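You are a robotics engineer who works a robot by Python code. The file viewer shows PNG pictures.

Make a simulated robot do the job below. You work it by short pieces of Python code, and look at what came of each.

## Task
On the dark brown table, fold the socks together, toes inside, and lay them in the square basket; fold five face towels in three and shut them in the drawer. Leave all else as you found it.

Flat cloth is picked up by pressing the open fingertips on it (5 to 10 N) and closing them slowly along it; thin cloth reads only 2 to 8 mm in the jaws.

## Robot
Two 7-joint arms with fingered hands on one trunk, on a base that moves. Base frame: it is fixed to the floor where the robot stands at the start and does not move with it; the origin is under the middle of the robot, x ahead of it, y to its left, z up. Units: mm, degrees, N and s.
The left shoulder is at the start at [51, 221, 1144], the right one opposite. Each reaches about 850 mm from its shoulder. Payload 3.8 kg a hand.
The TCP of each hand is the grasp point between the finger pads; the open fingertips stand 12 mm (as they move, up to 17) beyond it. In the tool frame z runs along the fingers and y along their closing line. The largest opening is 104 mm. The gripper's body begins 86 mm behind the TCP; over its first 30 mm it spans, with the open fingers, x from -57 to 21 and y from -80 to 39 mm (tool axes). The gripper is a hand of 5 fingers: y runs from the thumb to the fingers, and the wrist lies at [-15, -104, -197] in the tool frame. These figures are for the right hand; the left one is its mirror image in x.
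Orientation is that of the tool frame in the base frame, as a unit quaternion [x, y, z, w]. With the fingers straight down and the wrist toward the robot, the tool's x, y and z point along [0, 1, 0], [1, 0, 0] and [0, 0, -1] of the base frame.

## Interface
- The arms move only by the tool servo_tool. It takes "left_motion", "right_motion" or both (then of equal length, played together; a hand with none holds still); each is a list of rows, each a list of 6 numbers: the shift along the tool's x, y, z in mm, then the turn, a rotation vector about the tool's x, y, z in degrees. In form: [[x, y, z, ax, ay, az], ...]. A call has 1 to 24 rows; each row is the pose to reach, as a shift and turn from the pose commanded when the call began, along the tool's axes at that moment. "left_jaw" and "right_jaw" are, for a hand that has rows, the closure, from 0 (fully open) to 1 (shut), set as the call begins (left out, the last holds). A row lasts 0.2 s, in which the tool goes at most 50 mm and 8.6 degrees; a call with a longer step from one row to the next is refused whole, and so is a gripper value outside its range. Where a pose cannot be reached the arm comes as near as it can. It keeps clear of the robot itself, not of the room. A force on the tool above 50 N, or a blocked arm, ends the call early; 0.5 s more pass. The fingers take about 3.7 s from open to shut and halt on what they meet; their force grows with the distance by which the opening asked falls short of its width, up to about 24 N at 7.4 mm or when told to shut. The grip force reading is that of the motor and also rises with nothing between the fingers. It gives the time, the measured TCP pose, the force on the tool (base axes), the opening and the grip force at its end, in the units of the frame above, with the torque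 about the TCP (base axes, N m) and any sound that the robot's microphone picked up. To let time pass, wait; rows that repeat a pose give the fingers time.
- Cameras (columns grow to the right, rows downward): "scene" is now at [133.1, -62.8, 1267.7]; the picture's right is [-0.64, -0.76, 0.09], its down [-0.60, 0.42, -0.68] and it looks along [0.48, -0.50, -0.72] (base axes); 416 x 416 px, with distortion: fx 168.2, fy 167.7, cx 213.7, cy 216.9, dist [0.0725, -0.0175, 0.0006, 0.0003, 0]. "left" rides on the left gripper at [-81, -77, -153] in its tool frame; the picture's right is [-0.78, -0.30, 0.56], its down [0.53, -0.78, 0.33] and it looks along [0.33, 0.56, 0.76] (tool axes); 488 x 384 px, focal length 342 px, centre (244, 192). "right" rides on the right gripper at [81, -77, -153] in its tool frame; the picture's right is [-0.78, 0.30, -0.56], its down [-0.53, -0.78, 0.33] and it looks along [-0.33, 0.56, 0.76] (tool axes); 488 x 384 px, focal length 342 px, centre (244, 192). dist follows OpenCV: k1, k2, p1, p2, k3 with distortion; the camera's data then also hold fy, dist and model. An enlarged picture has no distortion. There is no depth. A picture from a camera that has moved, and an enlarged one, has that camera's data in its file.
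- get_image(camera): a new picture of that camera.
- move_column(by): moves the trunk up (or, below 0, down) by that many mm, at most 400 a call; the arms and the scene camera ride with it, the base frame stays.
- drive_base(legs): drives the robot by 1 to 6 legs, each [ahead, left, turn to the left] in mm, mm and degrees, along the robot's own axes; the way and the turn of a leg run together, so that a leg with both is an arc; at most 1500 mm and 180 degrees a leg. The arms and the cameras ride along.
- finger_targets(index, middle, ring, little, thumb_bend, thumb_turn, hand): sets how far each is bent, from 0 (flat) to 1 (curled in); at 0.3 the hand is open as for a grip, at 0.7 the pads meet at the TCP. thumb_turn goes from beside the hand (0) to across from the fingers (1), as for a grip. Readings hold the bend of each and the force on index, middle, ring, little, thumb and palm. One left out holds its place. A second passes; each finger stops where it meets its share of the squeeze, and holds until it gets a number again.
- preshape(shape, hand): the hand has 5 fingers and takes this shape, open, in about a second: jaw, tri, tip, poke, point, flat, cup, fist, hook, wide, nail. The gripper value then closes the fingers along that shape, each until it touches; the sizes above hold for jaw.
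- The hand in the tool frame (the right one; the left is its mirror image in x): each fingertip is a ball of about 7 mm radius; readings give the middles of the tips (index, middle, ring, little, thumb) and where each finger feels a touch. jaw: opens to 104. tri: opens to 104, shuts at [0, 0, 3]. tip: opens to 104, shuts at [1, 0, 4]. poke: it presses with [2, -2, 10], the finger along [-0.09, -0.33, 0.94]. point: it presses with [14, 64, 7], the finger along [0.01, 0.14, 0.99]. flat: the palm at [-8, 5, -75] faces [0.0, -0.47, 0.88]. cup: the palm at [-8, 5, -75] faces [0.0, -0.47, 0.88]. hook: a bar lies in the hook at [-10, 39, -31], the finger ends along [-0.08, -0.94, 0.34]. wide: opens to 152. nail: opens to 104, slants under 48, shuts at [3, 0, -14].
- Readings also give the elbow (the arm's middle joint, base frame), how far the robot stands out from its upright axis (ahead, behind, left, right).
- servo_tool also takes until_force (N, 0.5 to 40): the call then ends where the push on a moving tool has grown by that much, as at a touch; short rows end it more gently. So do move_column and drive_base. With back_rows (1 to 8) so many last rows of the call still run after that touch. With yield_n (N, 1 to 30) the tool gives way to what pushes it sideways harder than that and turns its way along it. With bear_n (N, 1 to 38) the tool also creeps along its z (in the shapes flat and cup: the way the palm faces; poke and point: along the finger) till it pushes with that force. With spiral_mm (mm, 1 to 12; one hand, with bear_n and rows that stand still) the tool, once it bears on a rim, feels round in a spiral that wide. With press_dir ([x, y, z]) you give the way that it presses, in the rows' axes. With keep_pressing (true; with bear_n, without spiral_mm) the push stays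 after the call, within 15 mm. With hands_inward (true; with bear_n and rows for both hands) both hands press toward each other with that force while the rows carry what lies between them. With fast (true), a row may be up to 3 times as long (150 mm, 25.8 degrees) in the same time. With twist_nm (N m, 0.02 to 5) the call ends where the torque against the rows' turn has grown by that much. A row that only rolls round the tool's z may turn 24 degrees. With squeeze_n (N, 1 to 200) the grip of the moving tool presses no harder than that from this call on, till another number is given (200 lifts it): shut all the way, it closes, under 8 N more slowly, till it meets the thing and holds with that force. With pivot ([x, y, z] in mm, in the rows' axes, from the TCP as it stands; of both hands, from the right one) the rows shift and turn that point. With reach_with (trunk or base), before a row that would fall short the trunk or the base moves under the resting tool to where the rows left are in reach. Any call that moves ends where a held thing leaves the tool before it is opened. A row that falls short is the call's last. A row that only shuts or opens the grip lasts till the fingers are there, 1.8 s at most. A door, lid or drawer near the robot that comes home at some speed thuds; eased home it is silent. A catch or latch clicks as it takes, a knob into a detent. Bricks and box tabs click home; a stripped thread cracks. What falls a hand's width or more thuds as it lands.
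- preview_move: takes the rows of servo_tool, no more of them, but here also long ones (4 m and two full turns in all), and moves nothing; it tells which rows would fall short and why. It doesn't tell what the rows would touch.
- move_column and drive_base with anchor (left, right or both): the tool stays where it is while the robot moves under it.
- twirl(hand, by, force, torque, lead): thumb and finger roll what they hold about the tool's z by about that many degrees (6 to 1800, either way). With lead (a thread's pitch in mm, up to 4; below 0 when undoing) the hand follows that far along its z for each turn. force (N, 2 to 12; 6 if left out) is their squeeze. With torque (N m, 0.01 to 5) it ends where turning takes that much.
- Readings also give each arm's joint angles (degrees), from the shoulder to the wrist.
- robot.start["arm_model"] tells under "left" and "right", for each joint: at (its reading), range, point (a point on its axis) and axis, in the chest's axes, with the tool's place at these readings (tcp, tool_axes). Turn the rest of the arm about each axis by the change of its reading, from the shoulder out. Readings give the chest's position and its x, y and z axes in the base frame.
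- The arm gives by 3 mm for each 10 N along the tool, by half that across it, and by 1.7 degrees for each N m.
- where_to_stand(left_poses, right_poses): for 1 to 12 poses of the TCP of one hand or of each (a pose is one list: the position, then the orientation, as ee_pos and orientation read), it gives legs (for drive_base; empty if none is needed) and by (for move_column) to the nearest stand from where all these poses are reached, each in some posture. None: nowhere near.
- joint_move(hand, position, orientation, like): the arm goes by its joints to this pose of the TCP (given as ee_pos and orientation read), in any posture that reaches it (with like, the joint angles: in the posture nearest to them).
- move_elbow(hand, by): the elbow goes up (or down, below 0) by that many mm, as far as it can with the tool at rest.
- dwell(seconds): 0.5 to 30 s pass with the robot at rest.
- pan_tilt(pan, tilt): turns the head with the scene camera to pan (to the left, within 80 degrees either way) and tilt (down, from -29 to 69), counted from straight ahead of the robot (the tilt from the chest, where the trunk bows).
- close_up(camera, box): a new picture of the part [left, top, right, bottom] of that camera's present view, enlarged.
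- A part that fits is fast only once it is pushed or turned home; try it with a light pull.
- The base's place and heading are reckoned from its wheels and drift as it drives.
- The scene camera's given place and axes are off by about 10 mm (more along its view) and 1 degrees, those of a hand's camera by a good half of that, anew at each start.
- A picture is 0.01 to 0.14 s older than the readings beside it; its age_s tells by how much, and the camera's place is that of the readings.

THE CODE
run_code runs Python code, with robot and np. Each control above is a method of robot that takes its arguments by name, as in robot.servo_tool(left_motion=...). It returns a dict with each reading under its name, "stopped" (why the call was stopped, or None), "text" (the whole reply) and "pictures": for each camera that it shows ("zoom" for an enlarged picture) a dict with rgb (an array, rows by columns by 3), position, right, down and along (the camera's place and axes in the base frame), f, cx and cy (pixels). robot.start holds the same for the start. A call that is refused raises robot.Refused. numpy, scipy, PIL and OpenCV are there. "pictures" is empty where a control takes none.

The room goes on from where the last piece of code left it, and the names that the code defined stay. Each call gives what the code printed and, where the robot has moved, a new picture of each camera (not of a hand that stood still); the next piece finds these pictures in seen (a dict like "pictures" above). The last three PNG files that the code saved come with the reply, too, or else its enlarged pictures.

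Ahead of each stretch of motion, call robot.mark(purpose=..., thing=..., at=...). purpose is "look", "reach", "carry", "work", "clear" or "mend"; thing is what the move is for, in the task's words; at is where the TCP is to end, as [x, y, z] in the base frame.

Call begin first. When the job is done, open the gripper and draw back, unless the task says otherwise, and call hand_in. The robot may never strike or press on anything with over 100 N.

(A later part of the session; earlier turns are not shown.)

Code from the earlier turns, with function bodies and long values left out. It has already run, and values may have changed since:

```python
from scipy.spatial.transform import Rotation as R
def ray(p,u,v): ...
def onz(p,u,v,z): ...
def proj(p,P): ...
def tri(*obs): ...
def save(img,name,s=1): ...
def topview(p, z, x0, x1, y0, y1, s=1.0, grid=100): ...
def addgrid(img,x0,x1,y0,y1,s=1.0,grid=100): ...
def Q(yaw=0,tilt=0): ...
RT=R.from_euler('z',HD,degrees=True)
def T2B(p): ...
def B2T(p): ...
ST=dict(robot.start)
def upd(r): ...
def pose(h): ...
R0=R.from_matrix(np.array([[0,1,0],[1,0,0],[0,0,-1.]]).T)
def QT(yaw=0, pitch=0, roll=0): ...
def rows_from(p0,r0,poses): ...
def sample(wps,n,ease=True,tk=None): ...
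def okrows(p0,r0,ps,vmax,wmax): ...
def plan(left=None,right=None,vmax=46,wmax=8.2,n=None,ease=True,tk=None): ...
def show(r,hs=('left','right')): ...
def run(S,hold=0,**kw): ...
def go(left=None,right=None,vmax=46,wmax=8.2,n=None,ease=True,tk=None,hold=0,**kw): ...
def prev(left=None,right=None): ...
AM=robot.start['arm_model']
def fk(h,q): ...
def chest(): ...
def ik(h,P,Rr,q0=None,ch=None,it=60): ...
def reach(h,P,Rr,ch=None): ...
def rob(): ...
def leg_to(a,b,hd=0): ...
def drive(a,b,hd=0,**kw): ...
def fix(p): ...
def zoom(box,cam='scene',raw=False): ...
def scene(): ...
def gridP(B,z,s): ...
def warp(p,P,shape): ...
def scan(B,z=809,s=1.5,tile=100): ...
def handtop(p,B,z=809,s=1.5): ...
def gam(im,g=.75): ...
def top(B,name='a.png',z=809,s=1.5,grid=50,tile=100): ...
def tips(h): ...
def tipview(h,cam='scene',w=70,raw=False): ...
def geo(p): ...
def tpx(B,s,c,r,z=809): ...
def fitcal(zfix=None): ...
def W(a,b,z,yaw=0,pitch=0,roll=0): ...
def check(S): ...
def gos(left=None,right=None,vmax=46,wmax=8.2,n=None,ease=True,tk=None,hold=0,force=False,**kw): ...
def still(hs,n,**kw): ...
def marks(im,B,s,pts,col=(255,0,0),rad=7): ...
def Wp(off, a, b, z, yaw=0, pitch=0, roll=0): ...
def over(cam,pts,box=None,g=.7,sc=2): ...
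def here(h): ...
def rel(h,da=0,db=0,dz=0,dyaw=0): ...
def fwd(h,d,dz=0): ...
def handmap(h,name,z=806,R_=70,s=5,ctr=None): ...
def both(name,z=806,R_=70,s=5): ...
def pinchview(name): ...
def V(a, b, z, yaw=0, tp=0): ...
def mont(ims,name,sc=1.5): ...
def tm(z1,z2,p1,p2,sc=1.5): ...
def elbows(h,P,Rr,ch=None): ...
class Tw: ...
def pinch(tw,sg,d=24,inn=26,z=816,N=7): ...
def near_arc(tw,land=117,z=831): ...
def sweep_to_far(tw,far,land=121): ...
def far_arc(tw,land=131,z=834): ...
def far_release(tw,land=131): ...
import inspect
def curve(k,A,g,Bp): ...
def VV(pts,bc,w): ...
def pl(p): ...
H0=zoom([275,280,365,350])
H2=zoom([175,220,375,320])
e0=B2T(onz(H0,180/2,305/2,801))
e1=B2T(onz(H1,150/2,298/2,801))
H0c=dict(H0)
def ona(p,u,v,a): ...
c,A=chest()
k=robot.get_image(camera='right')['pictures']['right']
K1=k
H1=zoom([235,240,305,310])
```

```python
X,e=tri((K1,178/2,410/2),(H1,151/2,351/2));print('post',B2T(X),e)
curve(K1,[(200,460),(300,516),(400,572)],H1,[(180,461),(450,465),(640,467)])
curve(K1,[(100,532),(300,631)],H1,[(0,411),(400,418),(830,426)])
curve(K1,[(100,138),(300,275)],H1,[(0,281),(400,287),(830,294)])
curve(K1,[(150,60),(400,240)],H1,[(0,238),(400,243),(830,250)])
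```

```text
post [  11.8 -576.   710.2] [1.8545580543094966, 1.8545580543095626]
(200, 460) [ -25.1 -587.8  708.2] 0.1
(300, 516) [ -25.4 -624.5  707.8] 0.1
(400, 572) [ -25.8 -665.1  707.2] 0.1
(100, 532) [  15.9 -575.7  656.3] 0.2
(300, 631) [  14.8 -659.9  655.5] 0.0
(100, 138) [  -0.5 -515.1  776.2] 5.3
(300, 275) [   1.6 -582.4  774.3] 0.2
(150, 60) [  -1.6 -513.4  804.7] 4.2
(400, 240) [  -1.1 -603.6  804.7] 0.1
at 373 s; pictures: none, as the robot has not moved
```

```python
s=scene()
for v in(838,856):
    print(v,[ (B2T(onz(s,510/2.4,v/2.4,z))-B2T(rob()[0])).round().tolist() for z in(1150,1000,770,656,500,300)])
save(gam(zoom([140,320,290,416])['rgb'],.55),'b.png',1.6)
r=gos(right=[V(-52,-651,726,0,55),V(-21,-650,704,0,55)],vmax=18)
r=still(['right'],7,right_jaw=1.0)
k=robot.get_image(camera='right')['pictures']['right'];save(gam(k['rgb'],.55),'a.png',2)
```

```text
838 [[134.0, 3.0, 1150.0], [152.0, 3.0, 1000.0], [179.0, 3.0, 770.0], [193.0, 3.0, 656.0], [212.0, 4.0, 500.0], [236.0, 4.0, 300.0]]
856 [[129.0, 2.0, 1150.0], [143.0, 3.0, 1000.0], [165.0, 3.0, 770.0], [175.0, 3.0, 656.0], [190.0, 4.0, 500.0], [209.0, 4.0, 300.0]]
t 375.0 stopped None
  right T [ -20.6 -650.6  703.9] F [0.0, 0.6, 0.1] gap 40.9 gf 0.0 ff [0.0, 0.1, 0.1, 0.0, 0.1, 0.0] elb [-444.7 -790.4  961.2] q [-13.7, 29.6, -34.9, 82.4, -118.9, -50.9, 146.3]
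t 378.2 stopped None
  right T [ -19.6 -651.7  702.6] F [4.6, -1.1, 0.0] gap 0.6 gf 24.3 ff [11.2, 2.9, 3.0, 8.6, 22.1, 0.0] elb [-443.7 -790.2  961. ] q [-13.7, 29.6, -34.8, 82.2, -118.9, -50.7, 145.7]
at 378 s; pictures: scene, right, b.png, a.png
```

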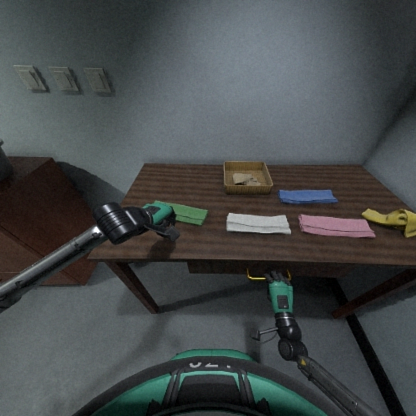

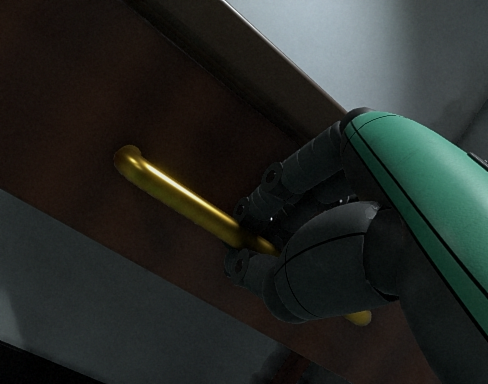

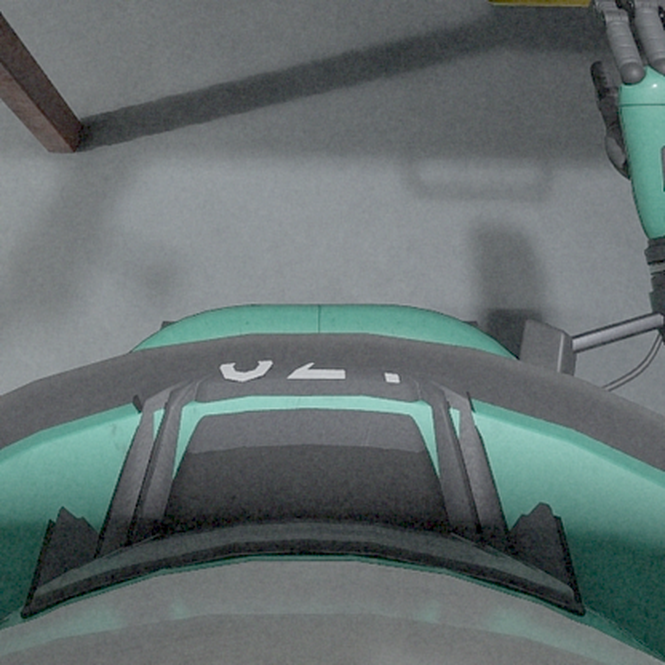

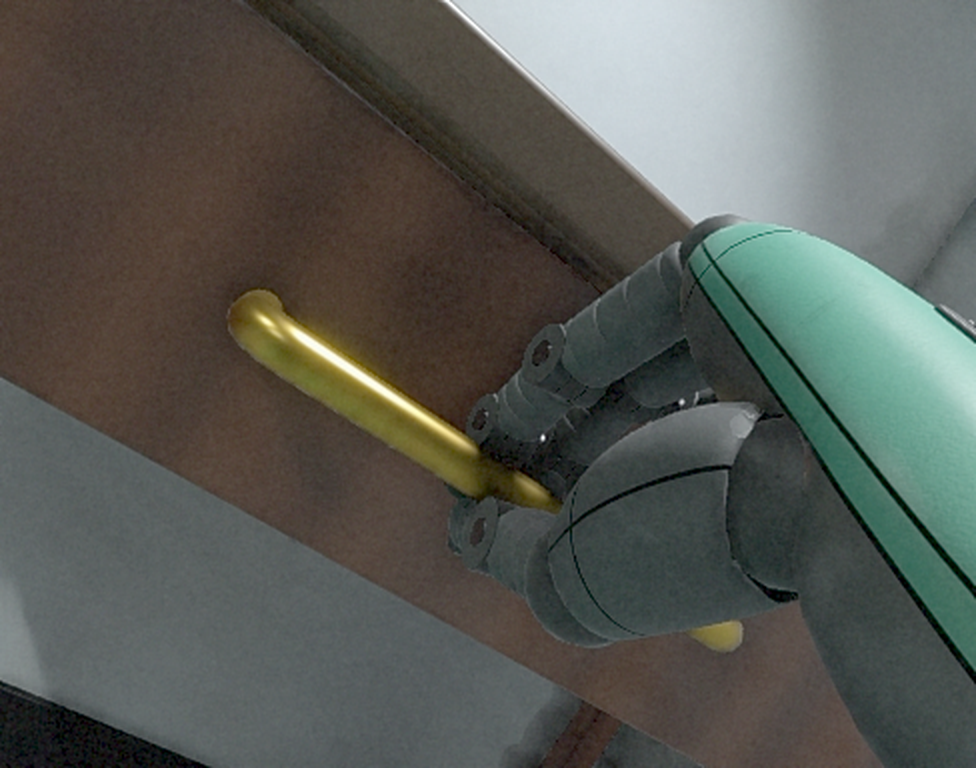

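```python
robot.mark(purpose='work',thing='drawer, pull open',at=[float(x) for x in T2B([-240,-649,703])])
r=gos(right=[rel('right',-220,2.5,0)],vmax=20,yield_n=10)
print(r['text'][:400])
s=scene(); save(gam(s['rgb'],.6),'a.png',2.4)
```

```text
t 381.5 stopped None
  right T [-233.5 -649.8  701.7] F [14.8, -3.3, 0.2] gap 0.0 gf 24.2 ff [14.1, 4.7, 4.2, 8.3, 21.0, 0.1] elb [-530.4 -815.1 1013.9] q [-36.1, 35.6, -42.4, 86.8, -125.0, -75.5, 146.9]
time: 381.5
left_ee_pos: [571.4, -270.7, 929.5]
left_orientation: [0.846, 0.526, 0.063, 0.058]
left_contact_force: [0.3, 0.3, 0.0]
left_torque: [-0.02, 0.02, -0.02]
left_finger_gap: 22.0
left_finger_force: 0.0
left_shape: jaw
left_bend: [0.61, 0.62, 0.61, 0.61, 0.62, 1.0]
left_finger forces: [0.1, 0.1, 0.0, 0.0, 0.0, 0.1]
left_fingertips: [[-6.0, 18.9, 4.3], [10.5, 18.0, 3.7], [27.7, 18.5, 1.1], [
at 381 s; pictures: scene, right, a.png
```

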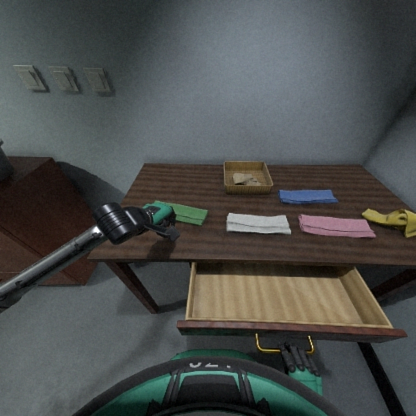

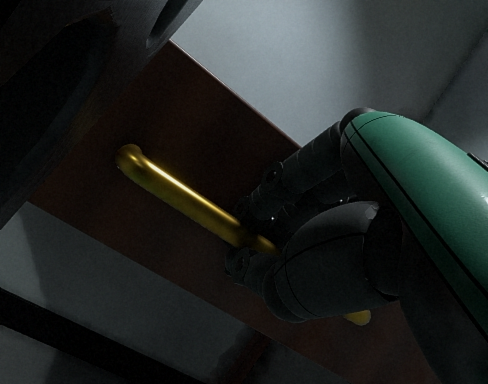

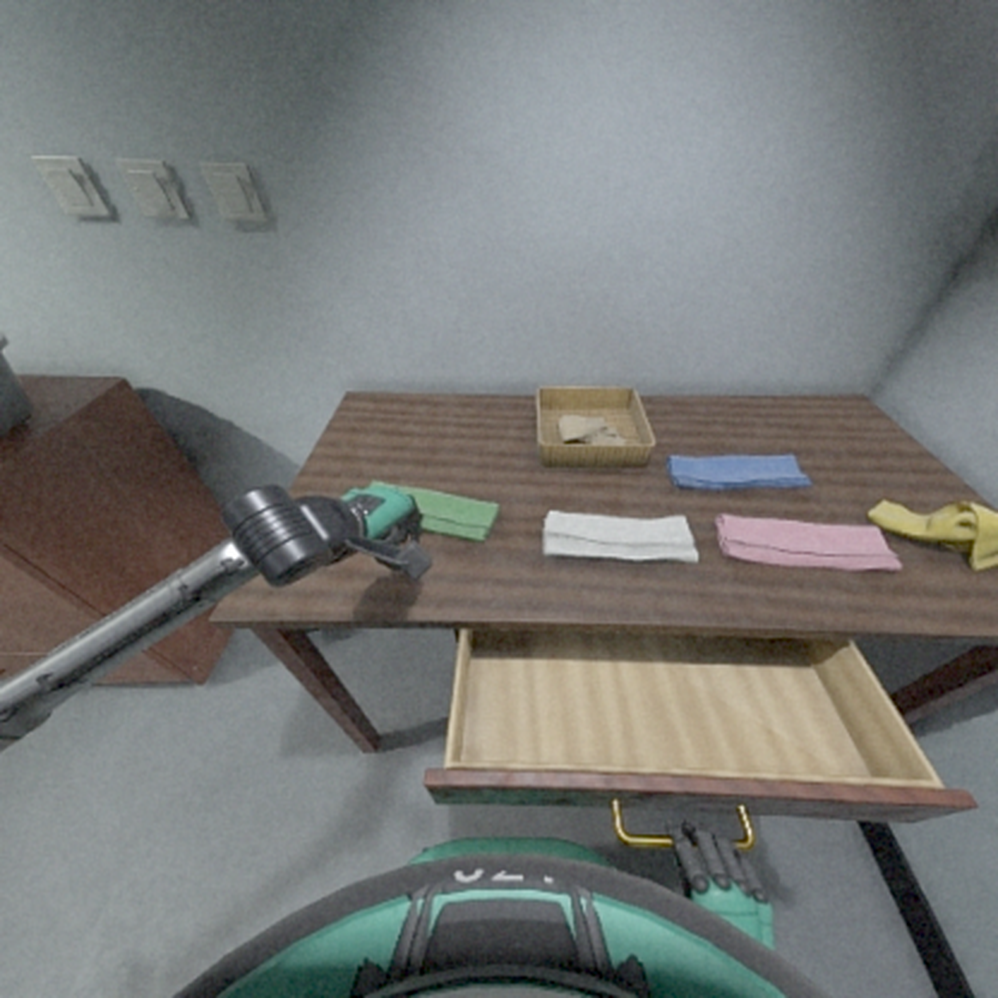

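```python
D1=zoom([170,245,290,350]);save(gam(D1['rgb'],.6),'a.png',2)
D2=zoom([300,245,416,350]);save(gam(D2['rgb'],.6),'b.png',2)
```

```text
at 381 s; pictures: a.png, b.png
```

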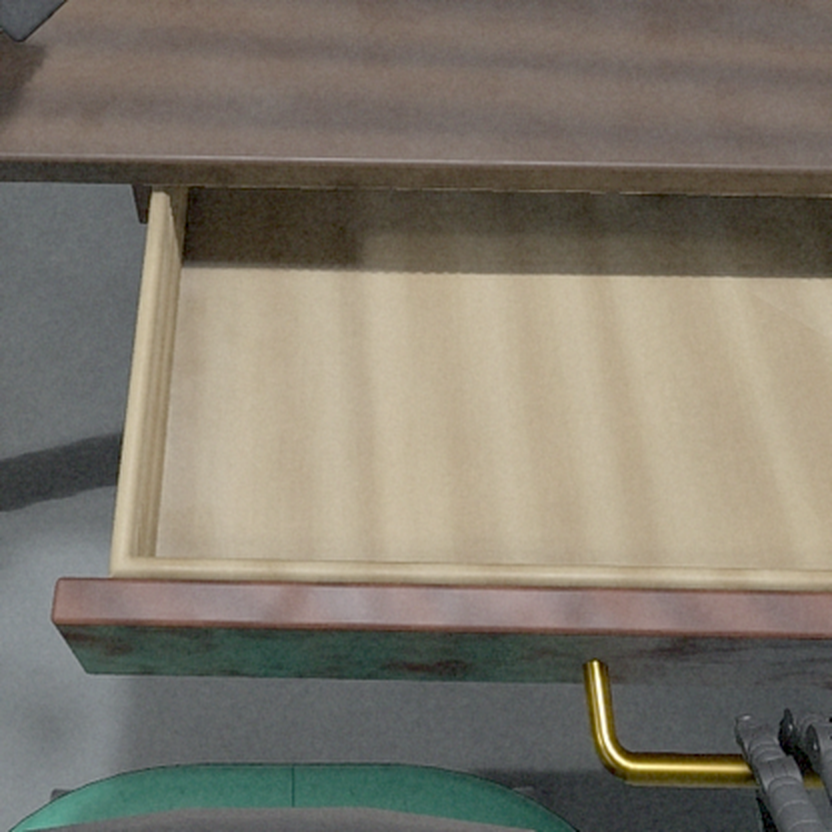

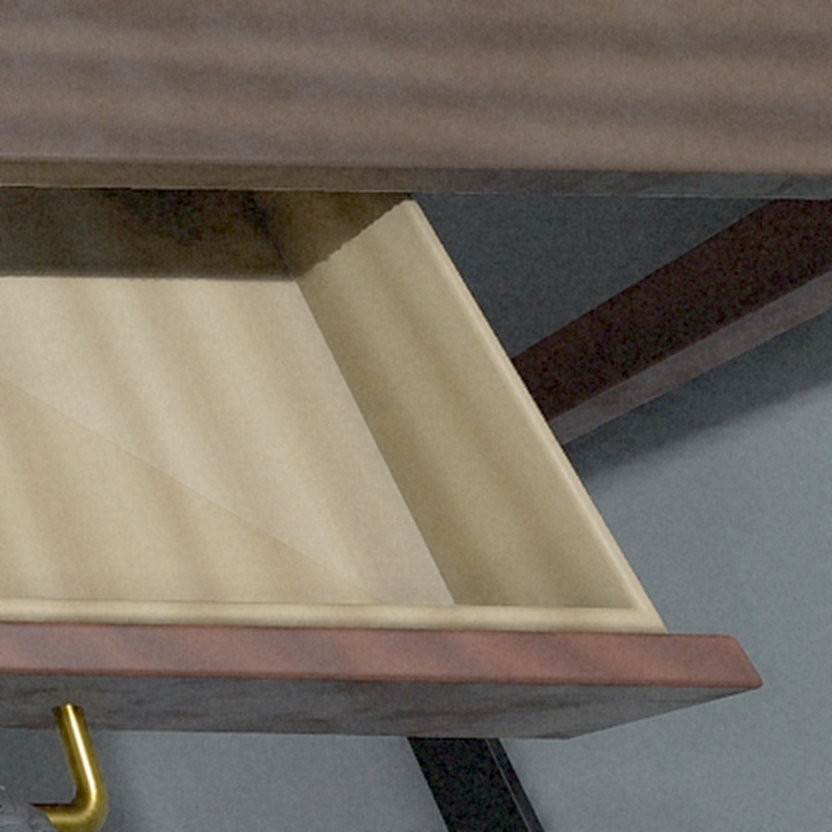

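```python
def onb(p,u,v,b):
    o,d=ray(p,u,v);o2=B2T(o);d2=RT.inv().apply(d);return o2+d2*(b-o2[1])/d2[1]
print('post',B2T(onz(D1,596/2,664/2,709)))
for a in(-200,):
    print('front top',ona(D1,53/2,622/2,a+2),ona(D1,600/2,634/2,a),ona(D2,762/2,686/2,a-4),'bottom',ona(D1,88/2,672/2,a+2),ona(D2,572/2,738/2,a-4))
for zt in(765,755,745):
    L=B2T(onz(D1,130/2,557/2,zt));Rr=B2T(onz(D2,636/2,608/2,zt));R2=B2T(onz(D2,405/2,203/2,zt))
    print(zt,'inner front corners',L,Rr,R2,'floor',onb(D2,455/2,603/2,Rr[1]-1),onb(D2,297/2,280/2,R2[1]),onb(D1,156/2,556/2,L[1]))
```

```text
post [-198.  -575.2  709. ]
front top [-198.  -340.9  790.3] [-200.  -563.7  779.3] [-204.  -970.5  767.8] bottom [-198.  -342.4  691.5] [-204.  -968.8  663.5]
765 inner front corners [-168.5 -366.4  765. ] [-177.5 -942.8  765. ] [  -5.1 -948.1  765. ] floor [-153.7 -943.8  669.2] [  -0.  -948.1  669.2] [-142.5 -366.4  660.4]
755 inner front corners [-166.  -365.1  755. ] [-175.3 -951.5  755. ] [   0.1 -956.8  755. ] floor [-151.  -952.5  657.5] [   5.3 -956.8  657.5] [-139.6 -365.1  648.6]
745 inner front corners [-163.6 -363.9  745. ] [-173.  -960.1  745. ] [   5.4 -965.6  745. ] floor [-148.3 -961.1  645.9] [  10.7 -965.6  645.9] [-136.8 -363.9  636.8]
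at 381 s; pictures: none, as the robot has not moved
```

```python
top((60,400,-800,-100),'a.png',812,1.9,50,100);
```

```text
at 381 s; pictures: a.png
```

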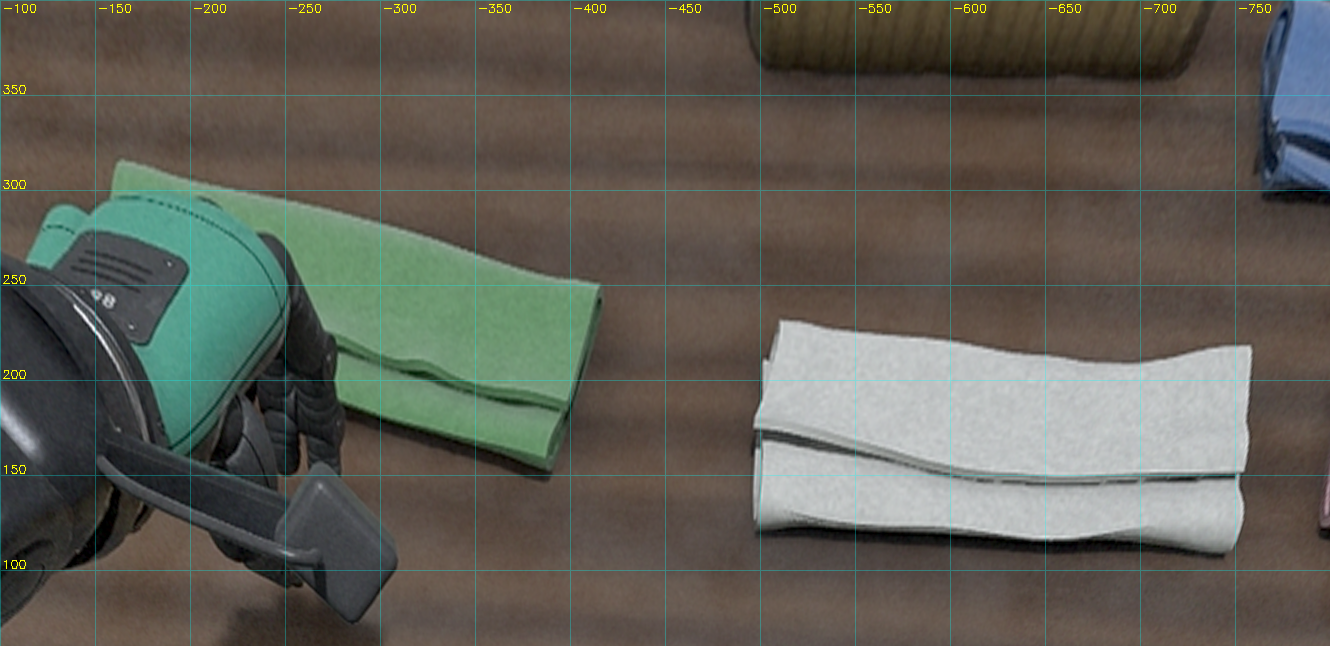

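```python
class Strip:
    def __init__(s,a,b,yaw=0): s.c=np.array([a,b],float);s.yaw=yaw;y=np.radians(yaw);s.n=np.array([np.cos(y),np.sin(y)]);s.u=np.array([-np.sin(y),np.cos(y)])
    def P(s,h,z,tp=0,da=0,half=92,yw=10):
        sg=1 if h=='left' else -1;p=s.c+s.n*da+sg*half*s.u
        return (T2B([p[0],p[1],z]),RT*R.from_euler('z',s.yaw,degrees=True)*R.from_euler('y',-tp,degrees=True)*R.from_euler('z',-sg*yw,degrees=True)*R0)
    def both(s,z,tp=0,**k): return {h:[s.P(h,z,tp,**k)] for h in('left','right')}
def cat(*ds): return {h:sum([d[h] for d in ds],[]) for h in('left','right')}
robot.mark(purpose='clear',thing='drawer handle',at=[float(x) for x in T2B([-262,-675,800])])
still(['right'],4,right_jaw=.62)
r=gos(right=[rel('right',-22,-8,12),V(-262,-680,790,0,46)],vmax=25)
sg=Strip(235,-277,-15)
robot.mark(purpose='reach',thing='green face towel',at=[float(x) for x in sg.P('right',845)[0]])
r=gos(left=[V(120,-235,925,-20,6),V(220,-195,900,-24,2),sg.P('left',848)],right=[V(-170,-640,890,0,25),V(90,-450,915,-3,6),sg.P('right',848)],left_jaw=0,right_jaw=0)
both('b.png',810,90,4)
```

```text
t 384.9 stopped None
  right T [-231.1 -649.9  699.4] F [0.2, 0.9, 0.0] gap 39.4 gf 0.1 ff [0.0, 0.0, 0.0, 0.0, 0.1, 0.0] elb [-529.4 -815.9 1013. ] q [-35.6, 35.6, -42.3, 86.7, -124.9, -74.7, 145.7]
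t 386.6 stopped None
  right T [-272.2 -680.7  792.7] F [0.2, 0.7, 0.4] gap 39.4 gf 0.2 ff [0.1, 0.0, 0.0, 0.0, 0.0, 0.1] elb [-507.9 -905.4 1109. ] q [-51.5, 60.3, -43.4, 116.0, -109.1, -79.1, 137.7]
right hand would fall short: row 4, 5, 6, 7, 8, 9, 10, 11, 12, 13, 14, 15, 16, 17 (row 4: joint 4 at its end (1 is at the shoulder); short by 16.0 mm and 2.0 degrees; another posture of the arm reaches the last pose; with reach_with the robot looks for a place from which the rows are in reach)
Traceback (most recent call last):
  File "code125", line 13, in <module>
    r=gos(left=[V(120,-235,925,-20,6),V(220,-195,900,-24,2),sg.P('left',848)],right=[V(-170,-640,890,0,25),V(90,-450,915,-3,6),sg.P('right',848)],left_jaw=0,right_jaw=0)
  File "code15", line 13, in gos
    if not check(S) and not force: raise RuntimeError('not in reach')
                                   ^^^^^^^^^^^^^^^^^^^^^^^^^^^^^^^^^^
RuntimeError: not in reach
at 387 s; pictures: scene, right
```

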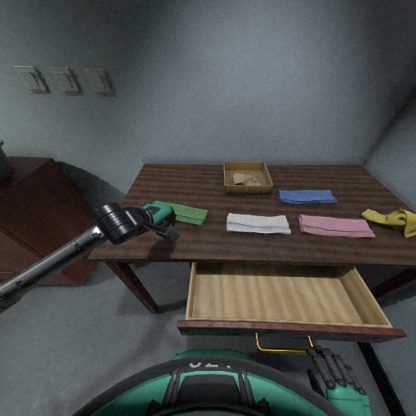

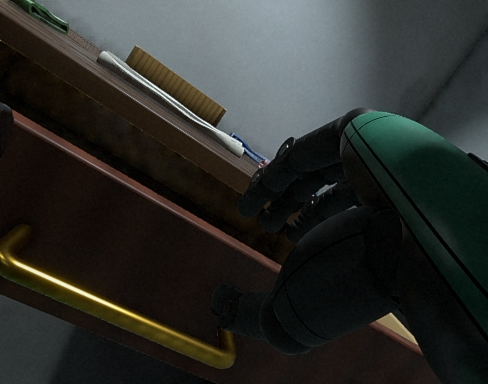

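```python
r=gos(left=[V(100,-250,925,-18,10),V(170,-215,915,-22,4),V(235,-193,890,-24,1),sg.P('left',848)],right=[V(-175,-680,845,0,46),V(0,-600,872,0,30),V(140,-440,885,-3,9),sg.P('right',848)],left_jaw=0,right_jaw=0)
both('b.png',810,90,4)
```

```text
t 390.7 stopped None
  left T [ 259.4 -188.6  848.1] F [0.2, 0.4, 0.1] gap 100.9 gf 0.0 ff [0.0, 0.1, 0.0, 0.1, 0.0, 0.0] elb [-155.9 -113.3 1077.1] q [58.4, 24.5, -39.3, 45.6, 58.4, -53.3, -23.0]
  right T [ 212.2 -368.4  850. ] F [-0.9, 0.5, 0.2] gap 97.4 gf 0.0 ff [0.0, 0.0, 0.1, 0.0, 0.0, 0.0] elb [-141.8 -588.1 1074.7] q [60.6, -9.3, -56.4, 44.4, 10.1, -66.0, 56.1]
at 392 s; pictures: scene, right, left, b.png
```

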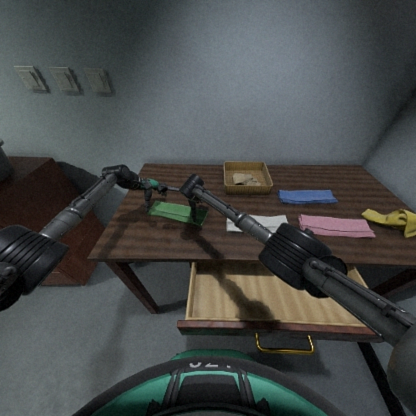

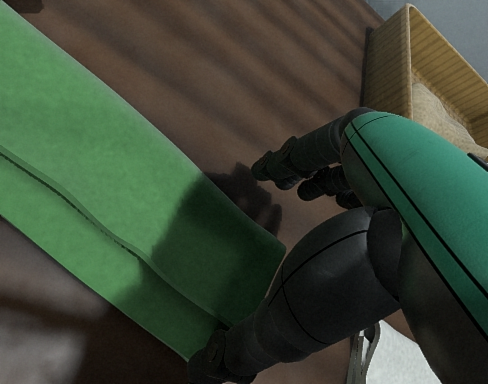

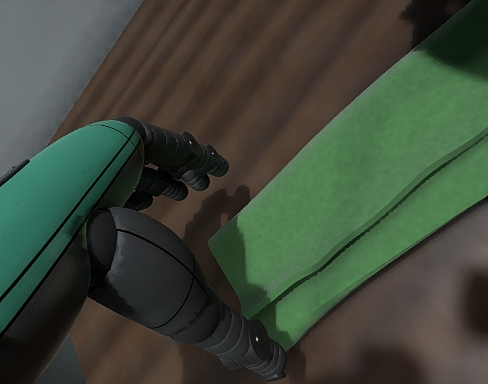

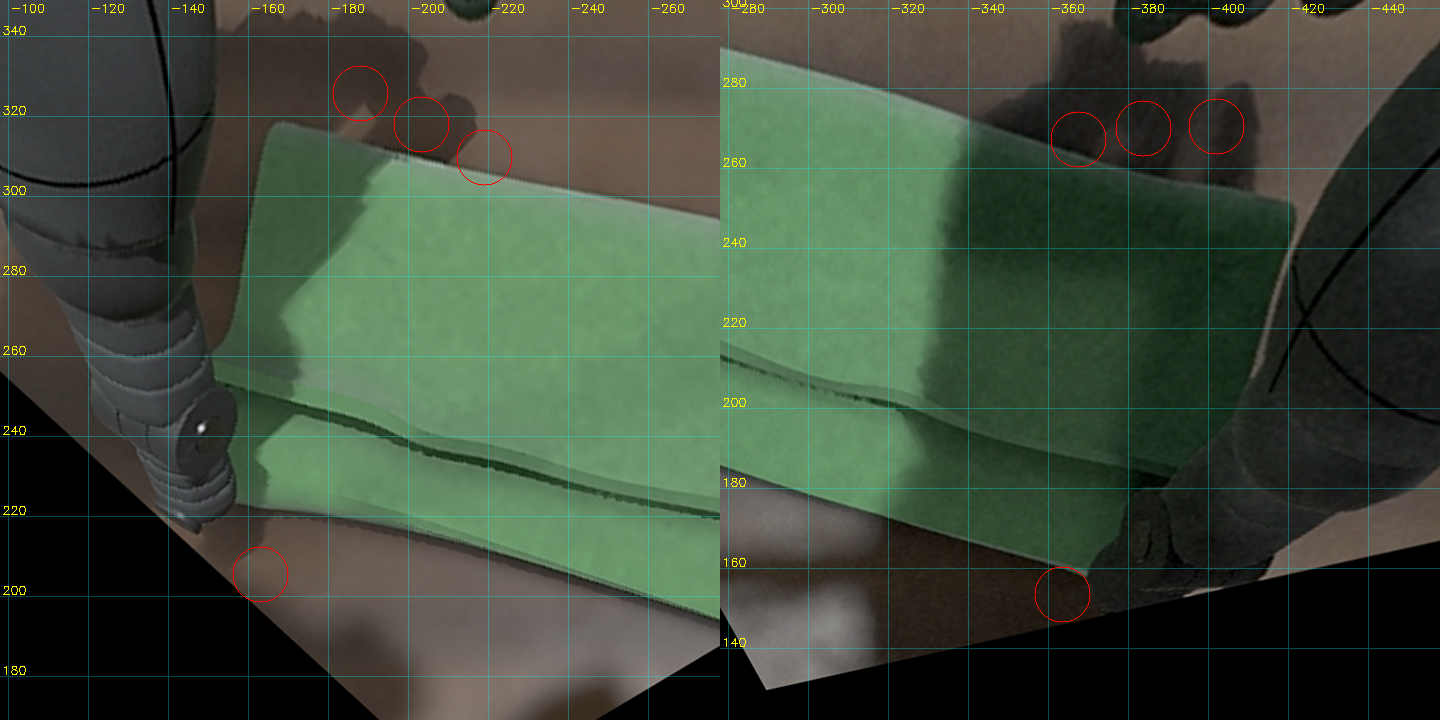

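```python
r=gos(left=[sg.P('left',814,da=5)],right=[sg.P('right',814,da=0)],vmax=12)
r=still(['left','right'],12,bear_n=2.5,left_jaw=.55,right_jaw=.55)
pinchview('b.png')
save(gam(zoom([130,170,230,250])['rgb'],.6),'a.png',2)
```

```text
t 394.9 stopped None
  left T [ 263.1 -188.5  813.6] F [0.2, 0.4, 0.1] gap 100.9 gf 0.1 ff [0.0, 0.0, 0.0, 0.0, 0.0, 0.1] elb [-147.9 -132.1 1076. ] q [59.3, 20.5, -39.1, 36.2, 59.5, -48.7, -28.8]
  right T [ 211.5 -365.5  813.8] F [-1.2, 0.3, 1.5] gap 97.4 gf 0.0 ff [0.1, 1.3, 0.0, 0.0, 0.1, 0.1] elb [-141.4 -575.5 1082.2] q [62.8, -11.2, -65.3, 35.5, 16.1, -59.0, 60.0]
t 399.0 stopped None
  left T [ 263.3 -189.1  812.3] F [0.1, -0.2, 3.1] gap 27.3 gf 0.4 ff [0.2, 0.2, 0.0, 0.0, 1.8, 0.1] elb [-147.4 -134.1 1076. ] q [59.4, 20.1, -39.1, 35.5, 59.5, -48.4, -29.1]
  right T [ 210.6 -365.7  813.7] F [-1.0, 1.0, 1.1] gap 25.5 gf 0.5 ff [0.5, 0.0, 0.0, 0.1, 0.3, 0.1] elb [-141.5 -575.7 1081. ] q [62.7, -11.2, -65.1, 35.6, 16.1, -59.1, 59.9]
at 401 s; pictures: scene, right, left, b.png, a.png
```

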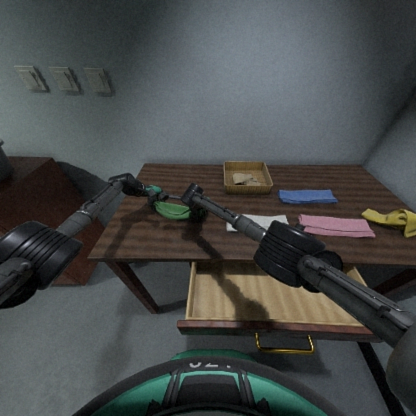

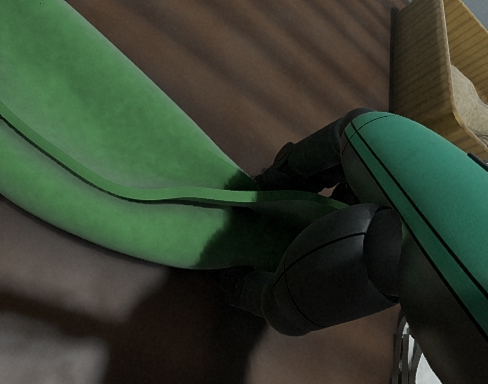

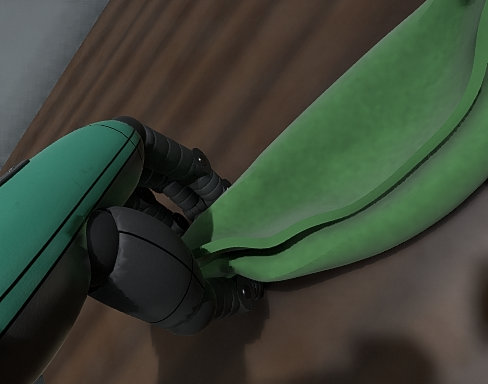

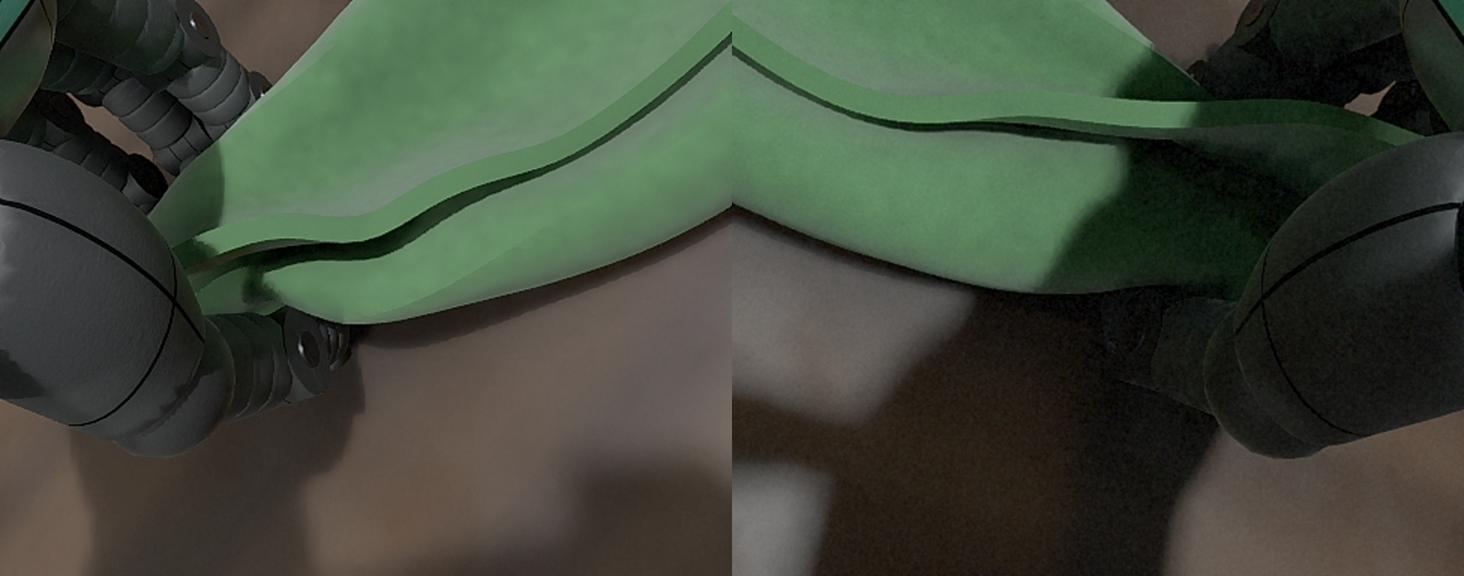

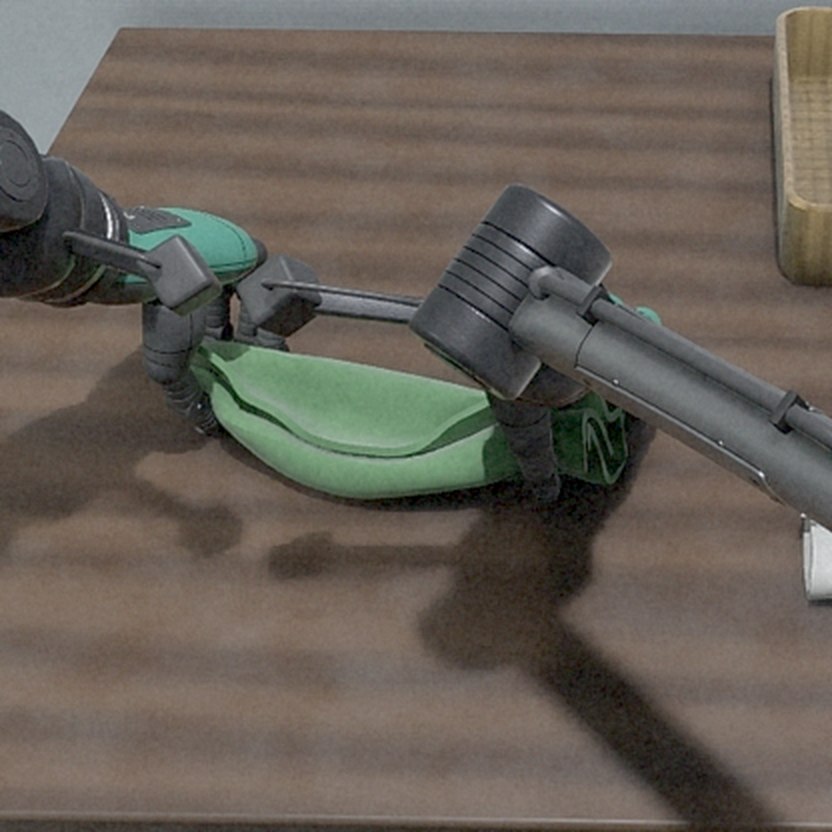

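```python
print(ST['left_fingertips'],ST['right_fingertips'],ST['left_bend'],ST.get('left_touch'),ST.get('right_touch'))
sd=Strip(-88,-525,-0.7)
robot.mark(purpose='carry',thing='green face towel into the drawer',at=[float(x) for x in sd.P('right',680)[0]])
r=gos(left=[rel('left',0,0,35)],right=[rel('right',0,0,35)],vmax=12)
pinchview('b.png')
save(gam(zoom([130,160,230,250])['rgb'],.6),'a.png',2)
```

```text
[[-6.3, 18.8, 2.7], [11.3, 20.0, 4.2], [28.3, 14.5, -0.1], [42.7, 15.4, -12.3], [-1.4, -22.3, 2.9]] [[5.9, 20.8, 3.8], [-11.5, 23.1, 3.0], [-27.7, 17.6, 1.3], [-41.8, 20.0, -12.0], [0.2, -16.3, 2.9]] [0.62, 0.6, 0.65, 0.65, 0.59, 1.0] [None, None, None, None, [-3.3, -25.8, 11.8]] [[8.7, 22.2, 12.0], None, None, None, [4.0, -18.2, 11.2]]
t 402.6 stopped None
  left T [ 263.7 -188.2  845.6] F [0.1, 0.3, -0.1] gap 27.0 gf 1.0 ff [0.0, 0.0, 0.0, 0.0, 0.1, 0.1] elb [-152.  -117.6 1079.1] q [59.3, 23.5, -39.4, 43.7, 58.0, -53.0, -23.8]
  right T [ 210.8 -365.6  848.4] F [-0.8, 0.8, 0.2] gap 25.5 gf 0.7 ff [0.0, 0.0, 0.0, 0.0, 0.0, 0.0] elb [-128.8 -597.6 1094.9] q [67.1, -6.7, -72.0, 43.9, 24.3, -64.3, 62.6]
at 403 s; pictures: scene, right, left, b.png, a.png
```

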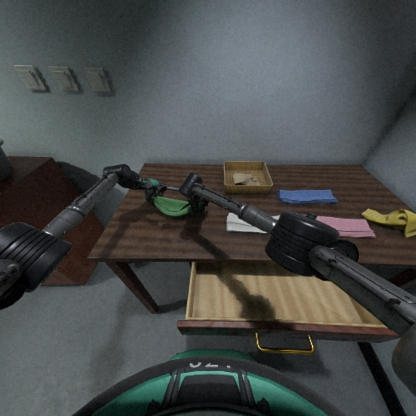

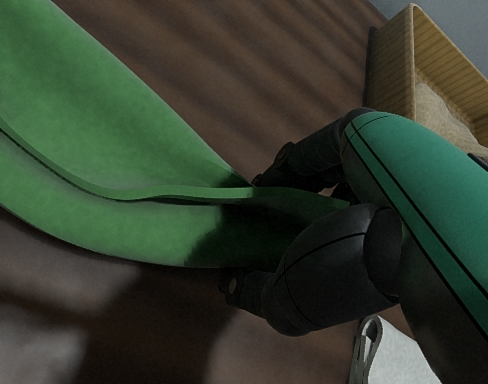

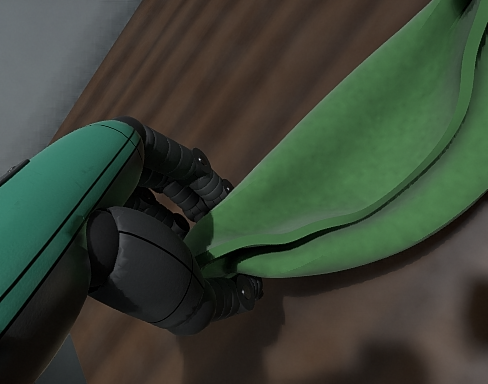

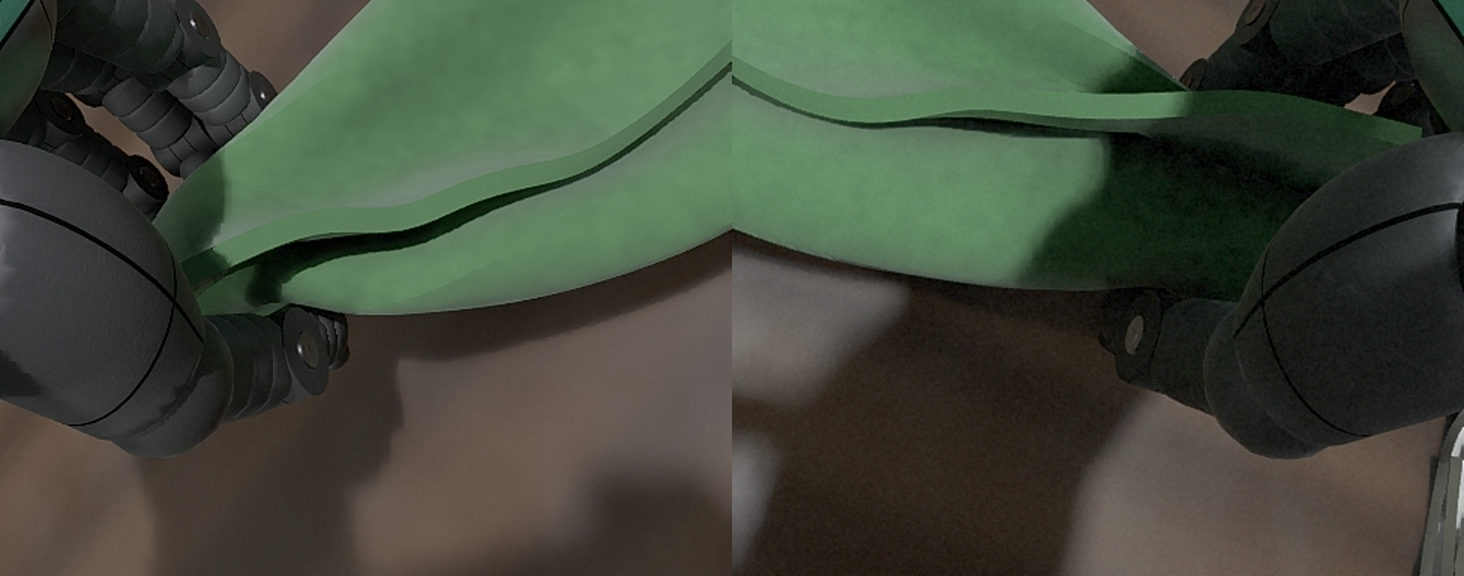

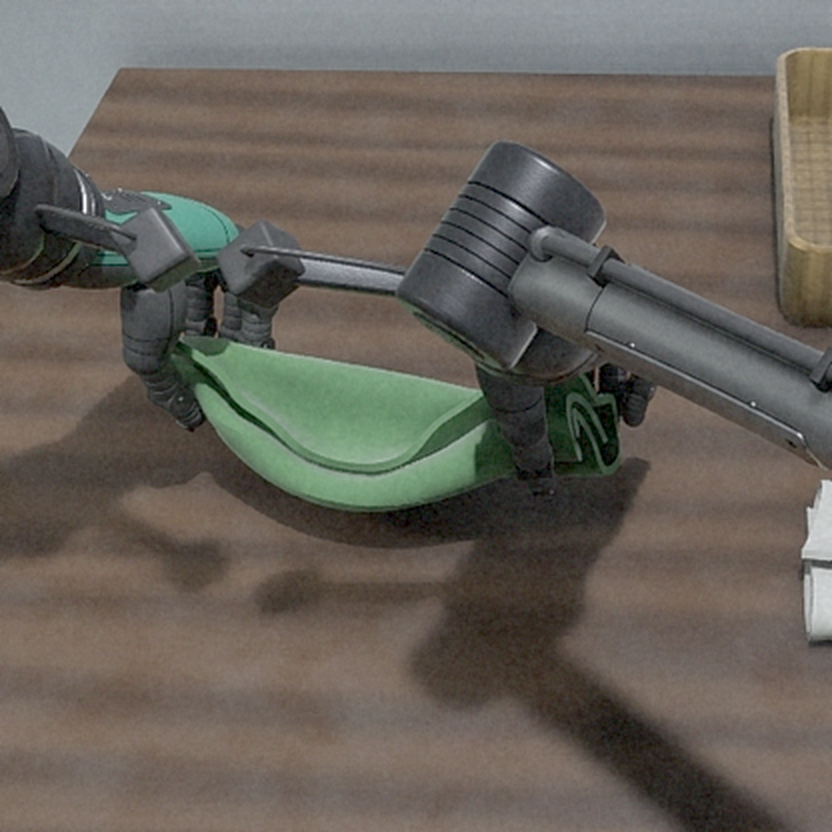

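```python
w=cat(Strip(160,-335,-11).both(880,-2),Strip(-10,-475,-4).both(878,-6),Strip(-82,-520,-1).both(825,-8),sd.both(750,-8),sd.both(700,-8))
r=gos(**w,vmax=30,wmax=5)
pinchview('b.png')
save(gam(zoom([170,240,310,380])['rgb'],.6),'a.png',2)
```

```text
t 408.9 stopped None
  left T [ -86.9 -432.2  700.3] F [0.3, 0.4, -0.1] gap 27.0 gf 0.3 ff [0.1, 0.1, 0.0, 0.1, 0.0, 0.0] elb [-309.8 -109.   958. ] q [18.9, 27.1, -65.9, 105.0, 0.6, -68.4, 59.5]
  right T [ -89.6 -617.4  700. ] F [-0.8, 0.5, 0.1] gap 25.5 gf 0.3 ff [0.1, 0.0, 0.1, 0.0, 0.1, 0.1] elb [-301.9 -900.  1071.1] q [32.4, 60.6, -81.1, 115.4, 9.9, -49.9, 72.7]
at 409 s; pictures: scene, right, left, b.png, a.png
```

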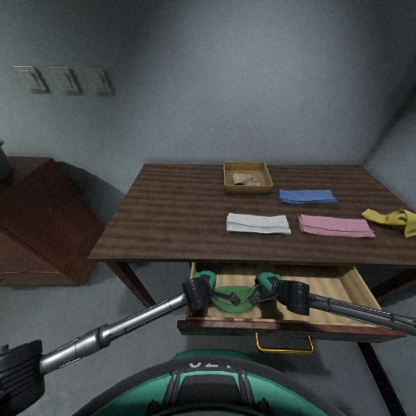

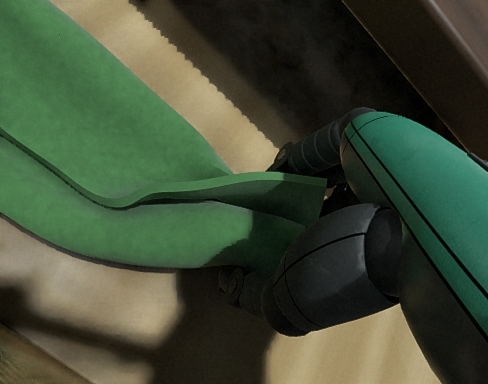

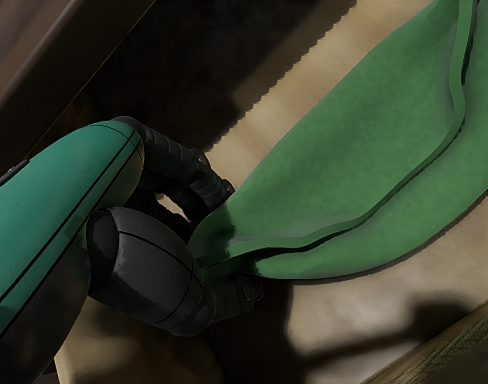

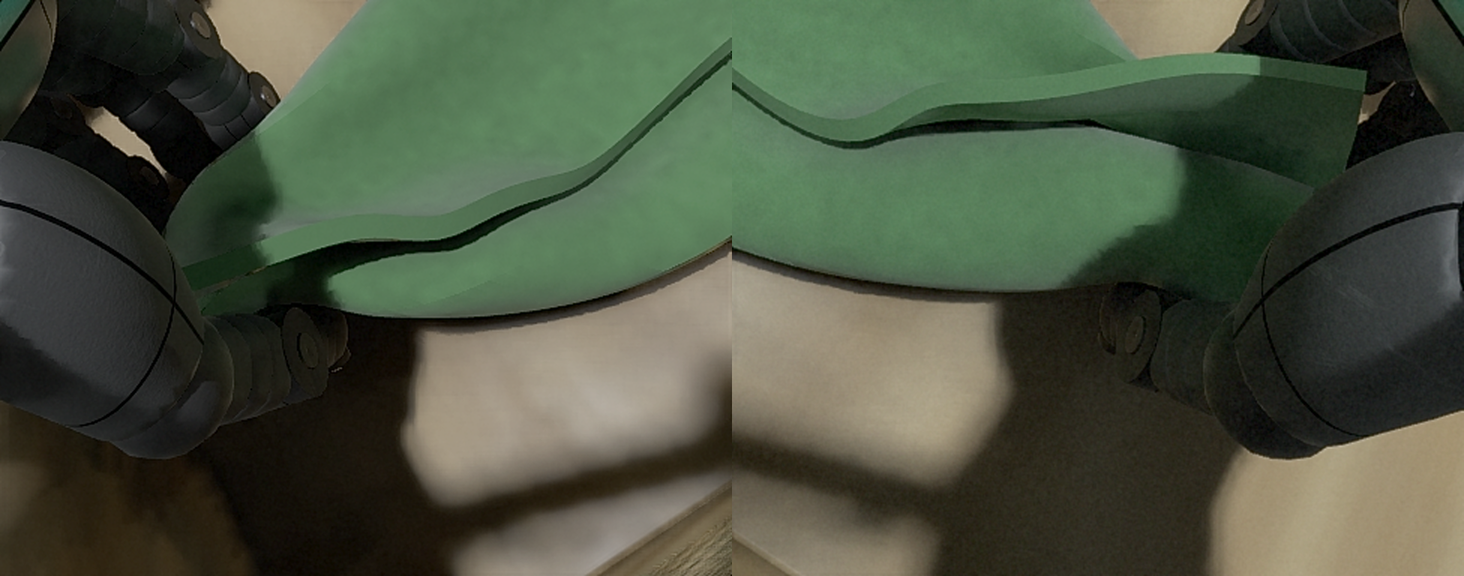

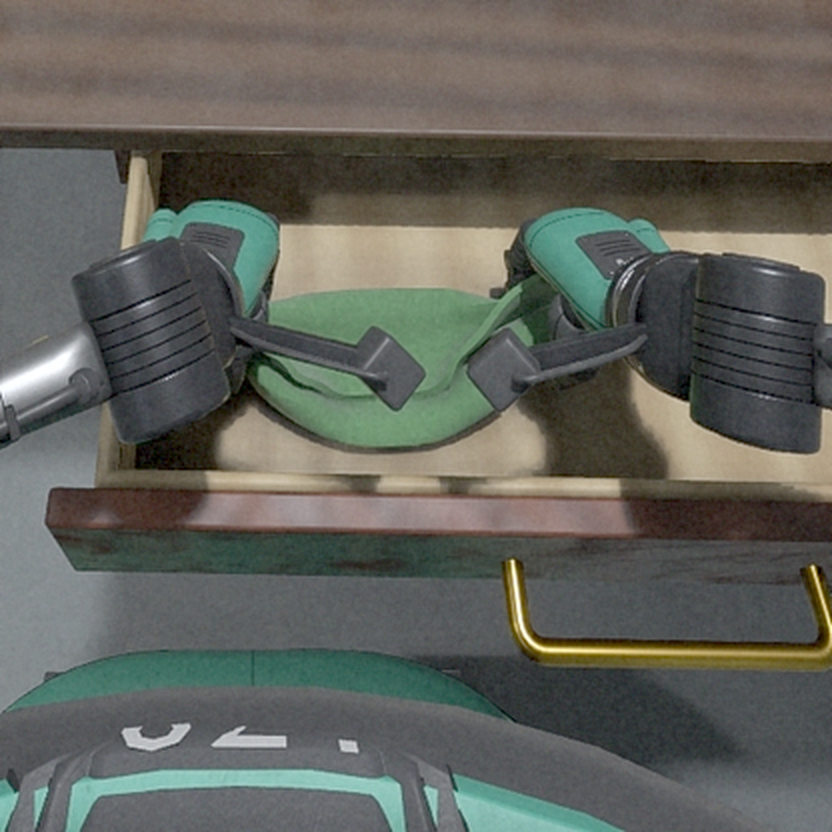

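```python
r=gos(**sd.both(668,-5,half=95),vmax=5,ease=False,until_force=3)
zf=min(here('left')[0][2],here('right')[0][2]);print(zf)
robot.mark(purpose='clear',thing='green face towel',at=[float(x) for x in sd.P('right',zf+5)[0]])
r=gos(**sd.both(zf+6,-4,half=95),n=3,ease=False,hold=8,left_jaw=.1,right_jaw=.1)
pinchview('b.png')
save(gam(zoom([170,240,310,380])['rgb'],.6),'a.png',2)
```

```text
t 410.5 stopped stopped in row 6 (right hand): the force on the tool changed by as much as was asked; the commanded pose now lies on the row's line, as far along as the tool got
  left T [ -87.5 -432.3  683.4] F [0.1, 0.3, 0.5] gap 27.0 gf 0.5 ff [0.1, 0.0, 0.1, 0.0, 0.0, 0.0] elb [-316.3 -112.1  955.1] q [17.6, 26.5, -66.6, 102.3, -3.6, -65.4, 61.1]
  right T [ -88.7 -618.4  683.2] F [-1.0, 0.6, 0.1] gap 25.5 gf 0.0 ff [0.0, 0.0, 0.0, 0.0, 0.1, 0.1] elb [-306.  -895.  1062.1] q [29.9, 59.0, -80.7, 112.5, 4.8, -48.2, 75.4]
683.2
t 412.8 stopped None
  left T [ -86.6 -429.3  689.3] F [0.5, 0.4, 0.1] gap 95.4 gf 0.0 ff [0.1, 0.1, 0.0, 0.1, 0.1, 0.0] elb [-321.5 -107.   955.9] q [16.7, 27.5, -66.9, 104.0, -7.0, -65.2, 62.6]
  right T [ -89.8 -619.5  688.7] F [-0.9, 0.5, 0.0] gap 94.8 gf 0.0 ff [0.1, 0.0, 0.1, 0.0, 0.0, 0.0] elb [-310.2 -898.9 1064. ] q [28.6, 60.0, -80.2, 114.1, 1.3, -48.4, 77.4]
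at 413 s; pictures: scene, right, left, b.png, a.png
```

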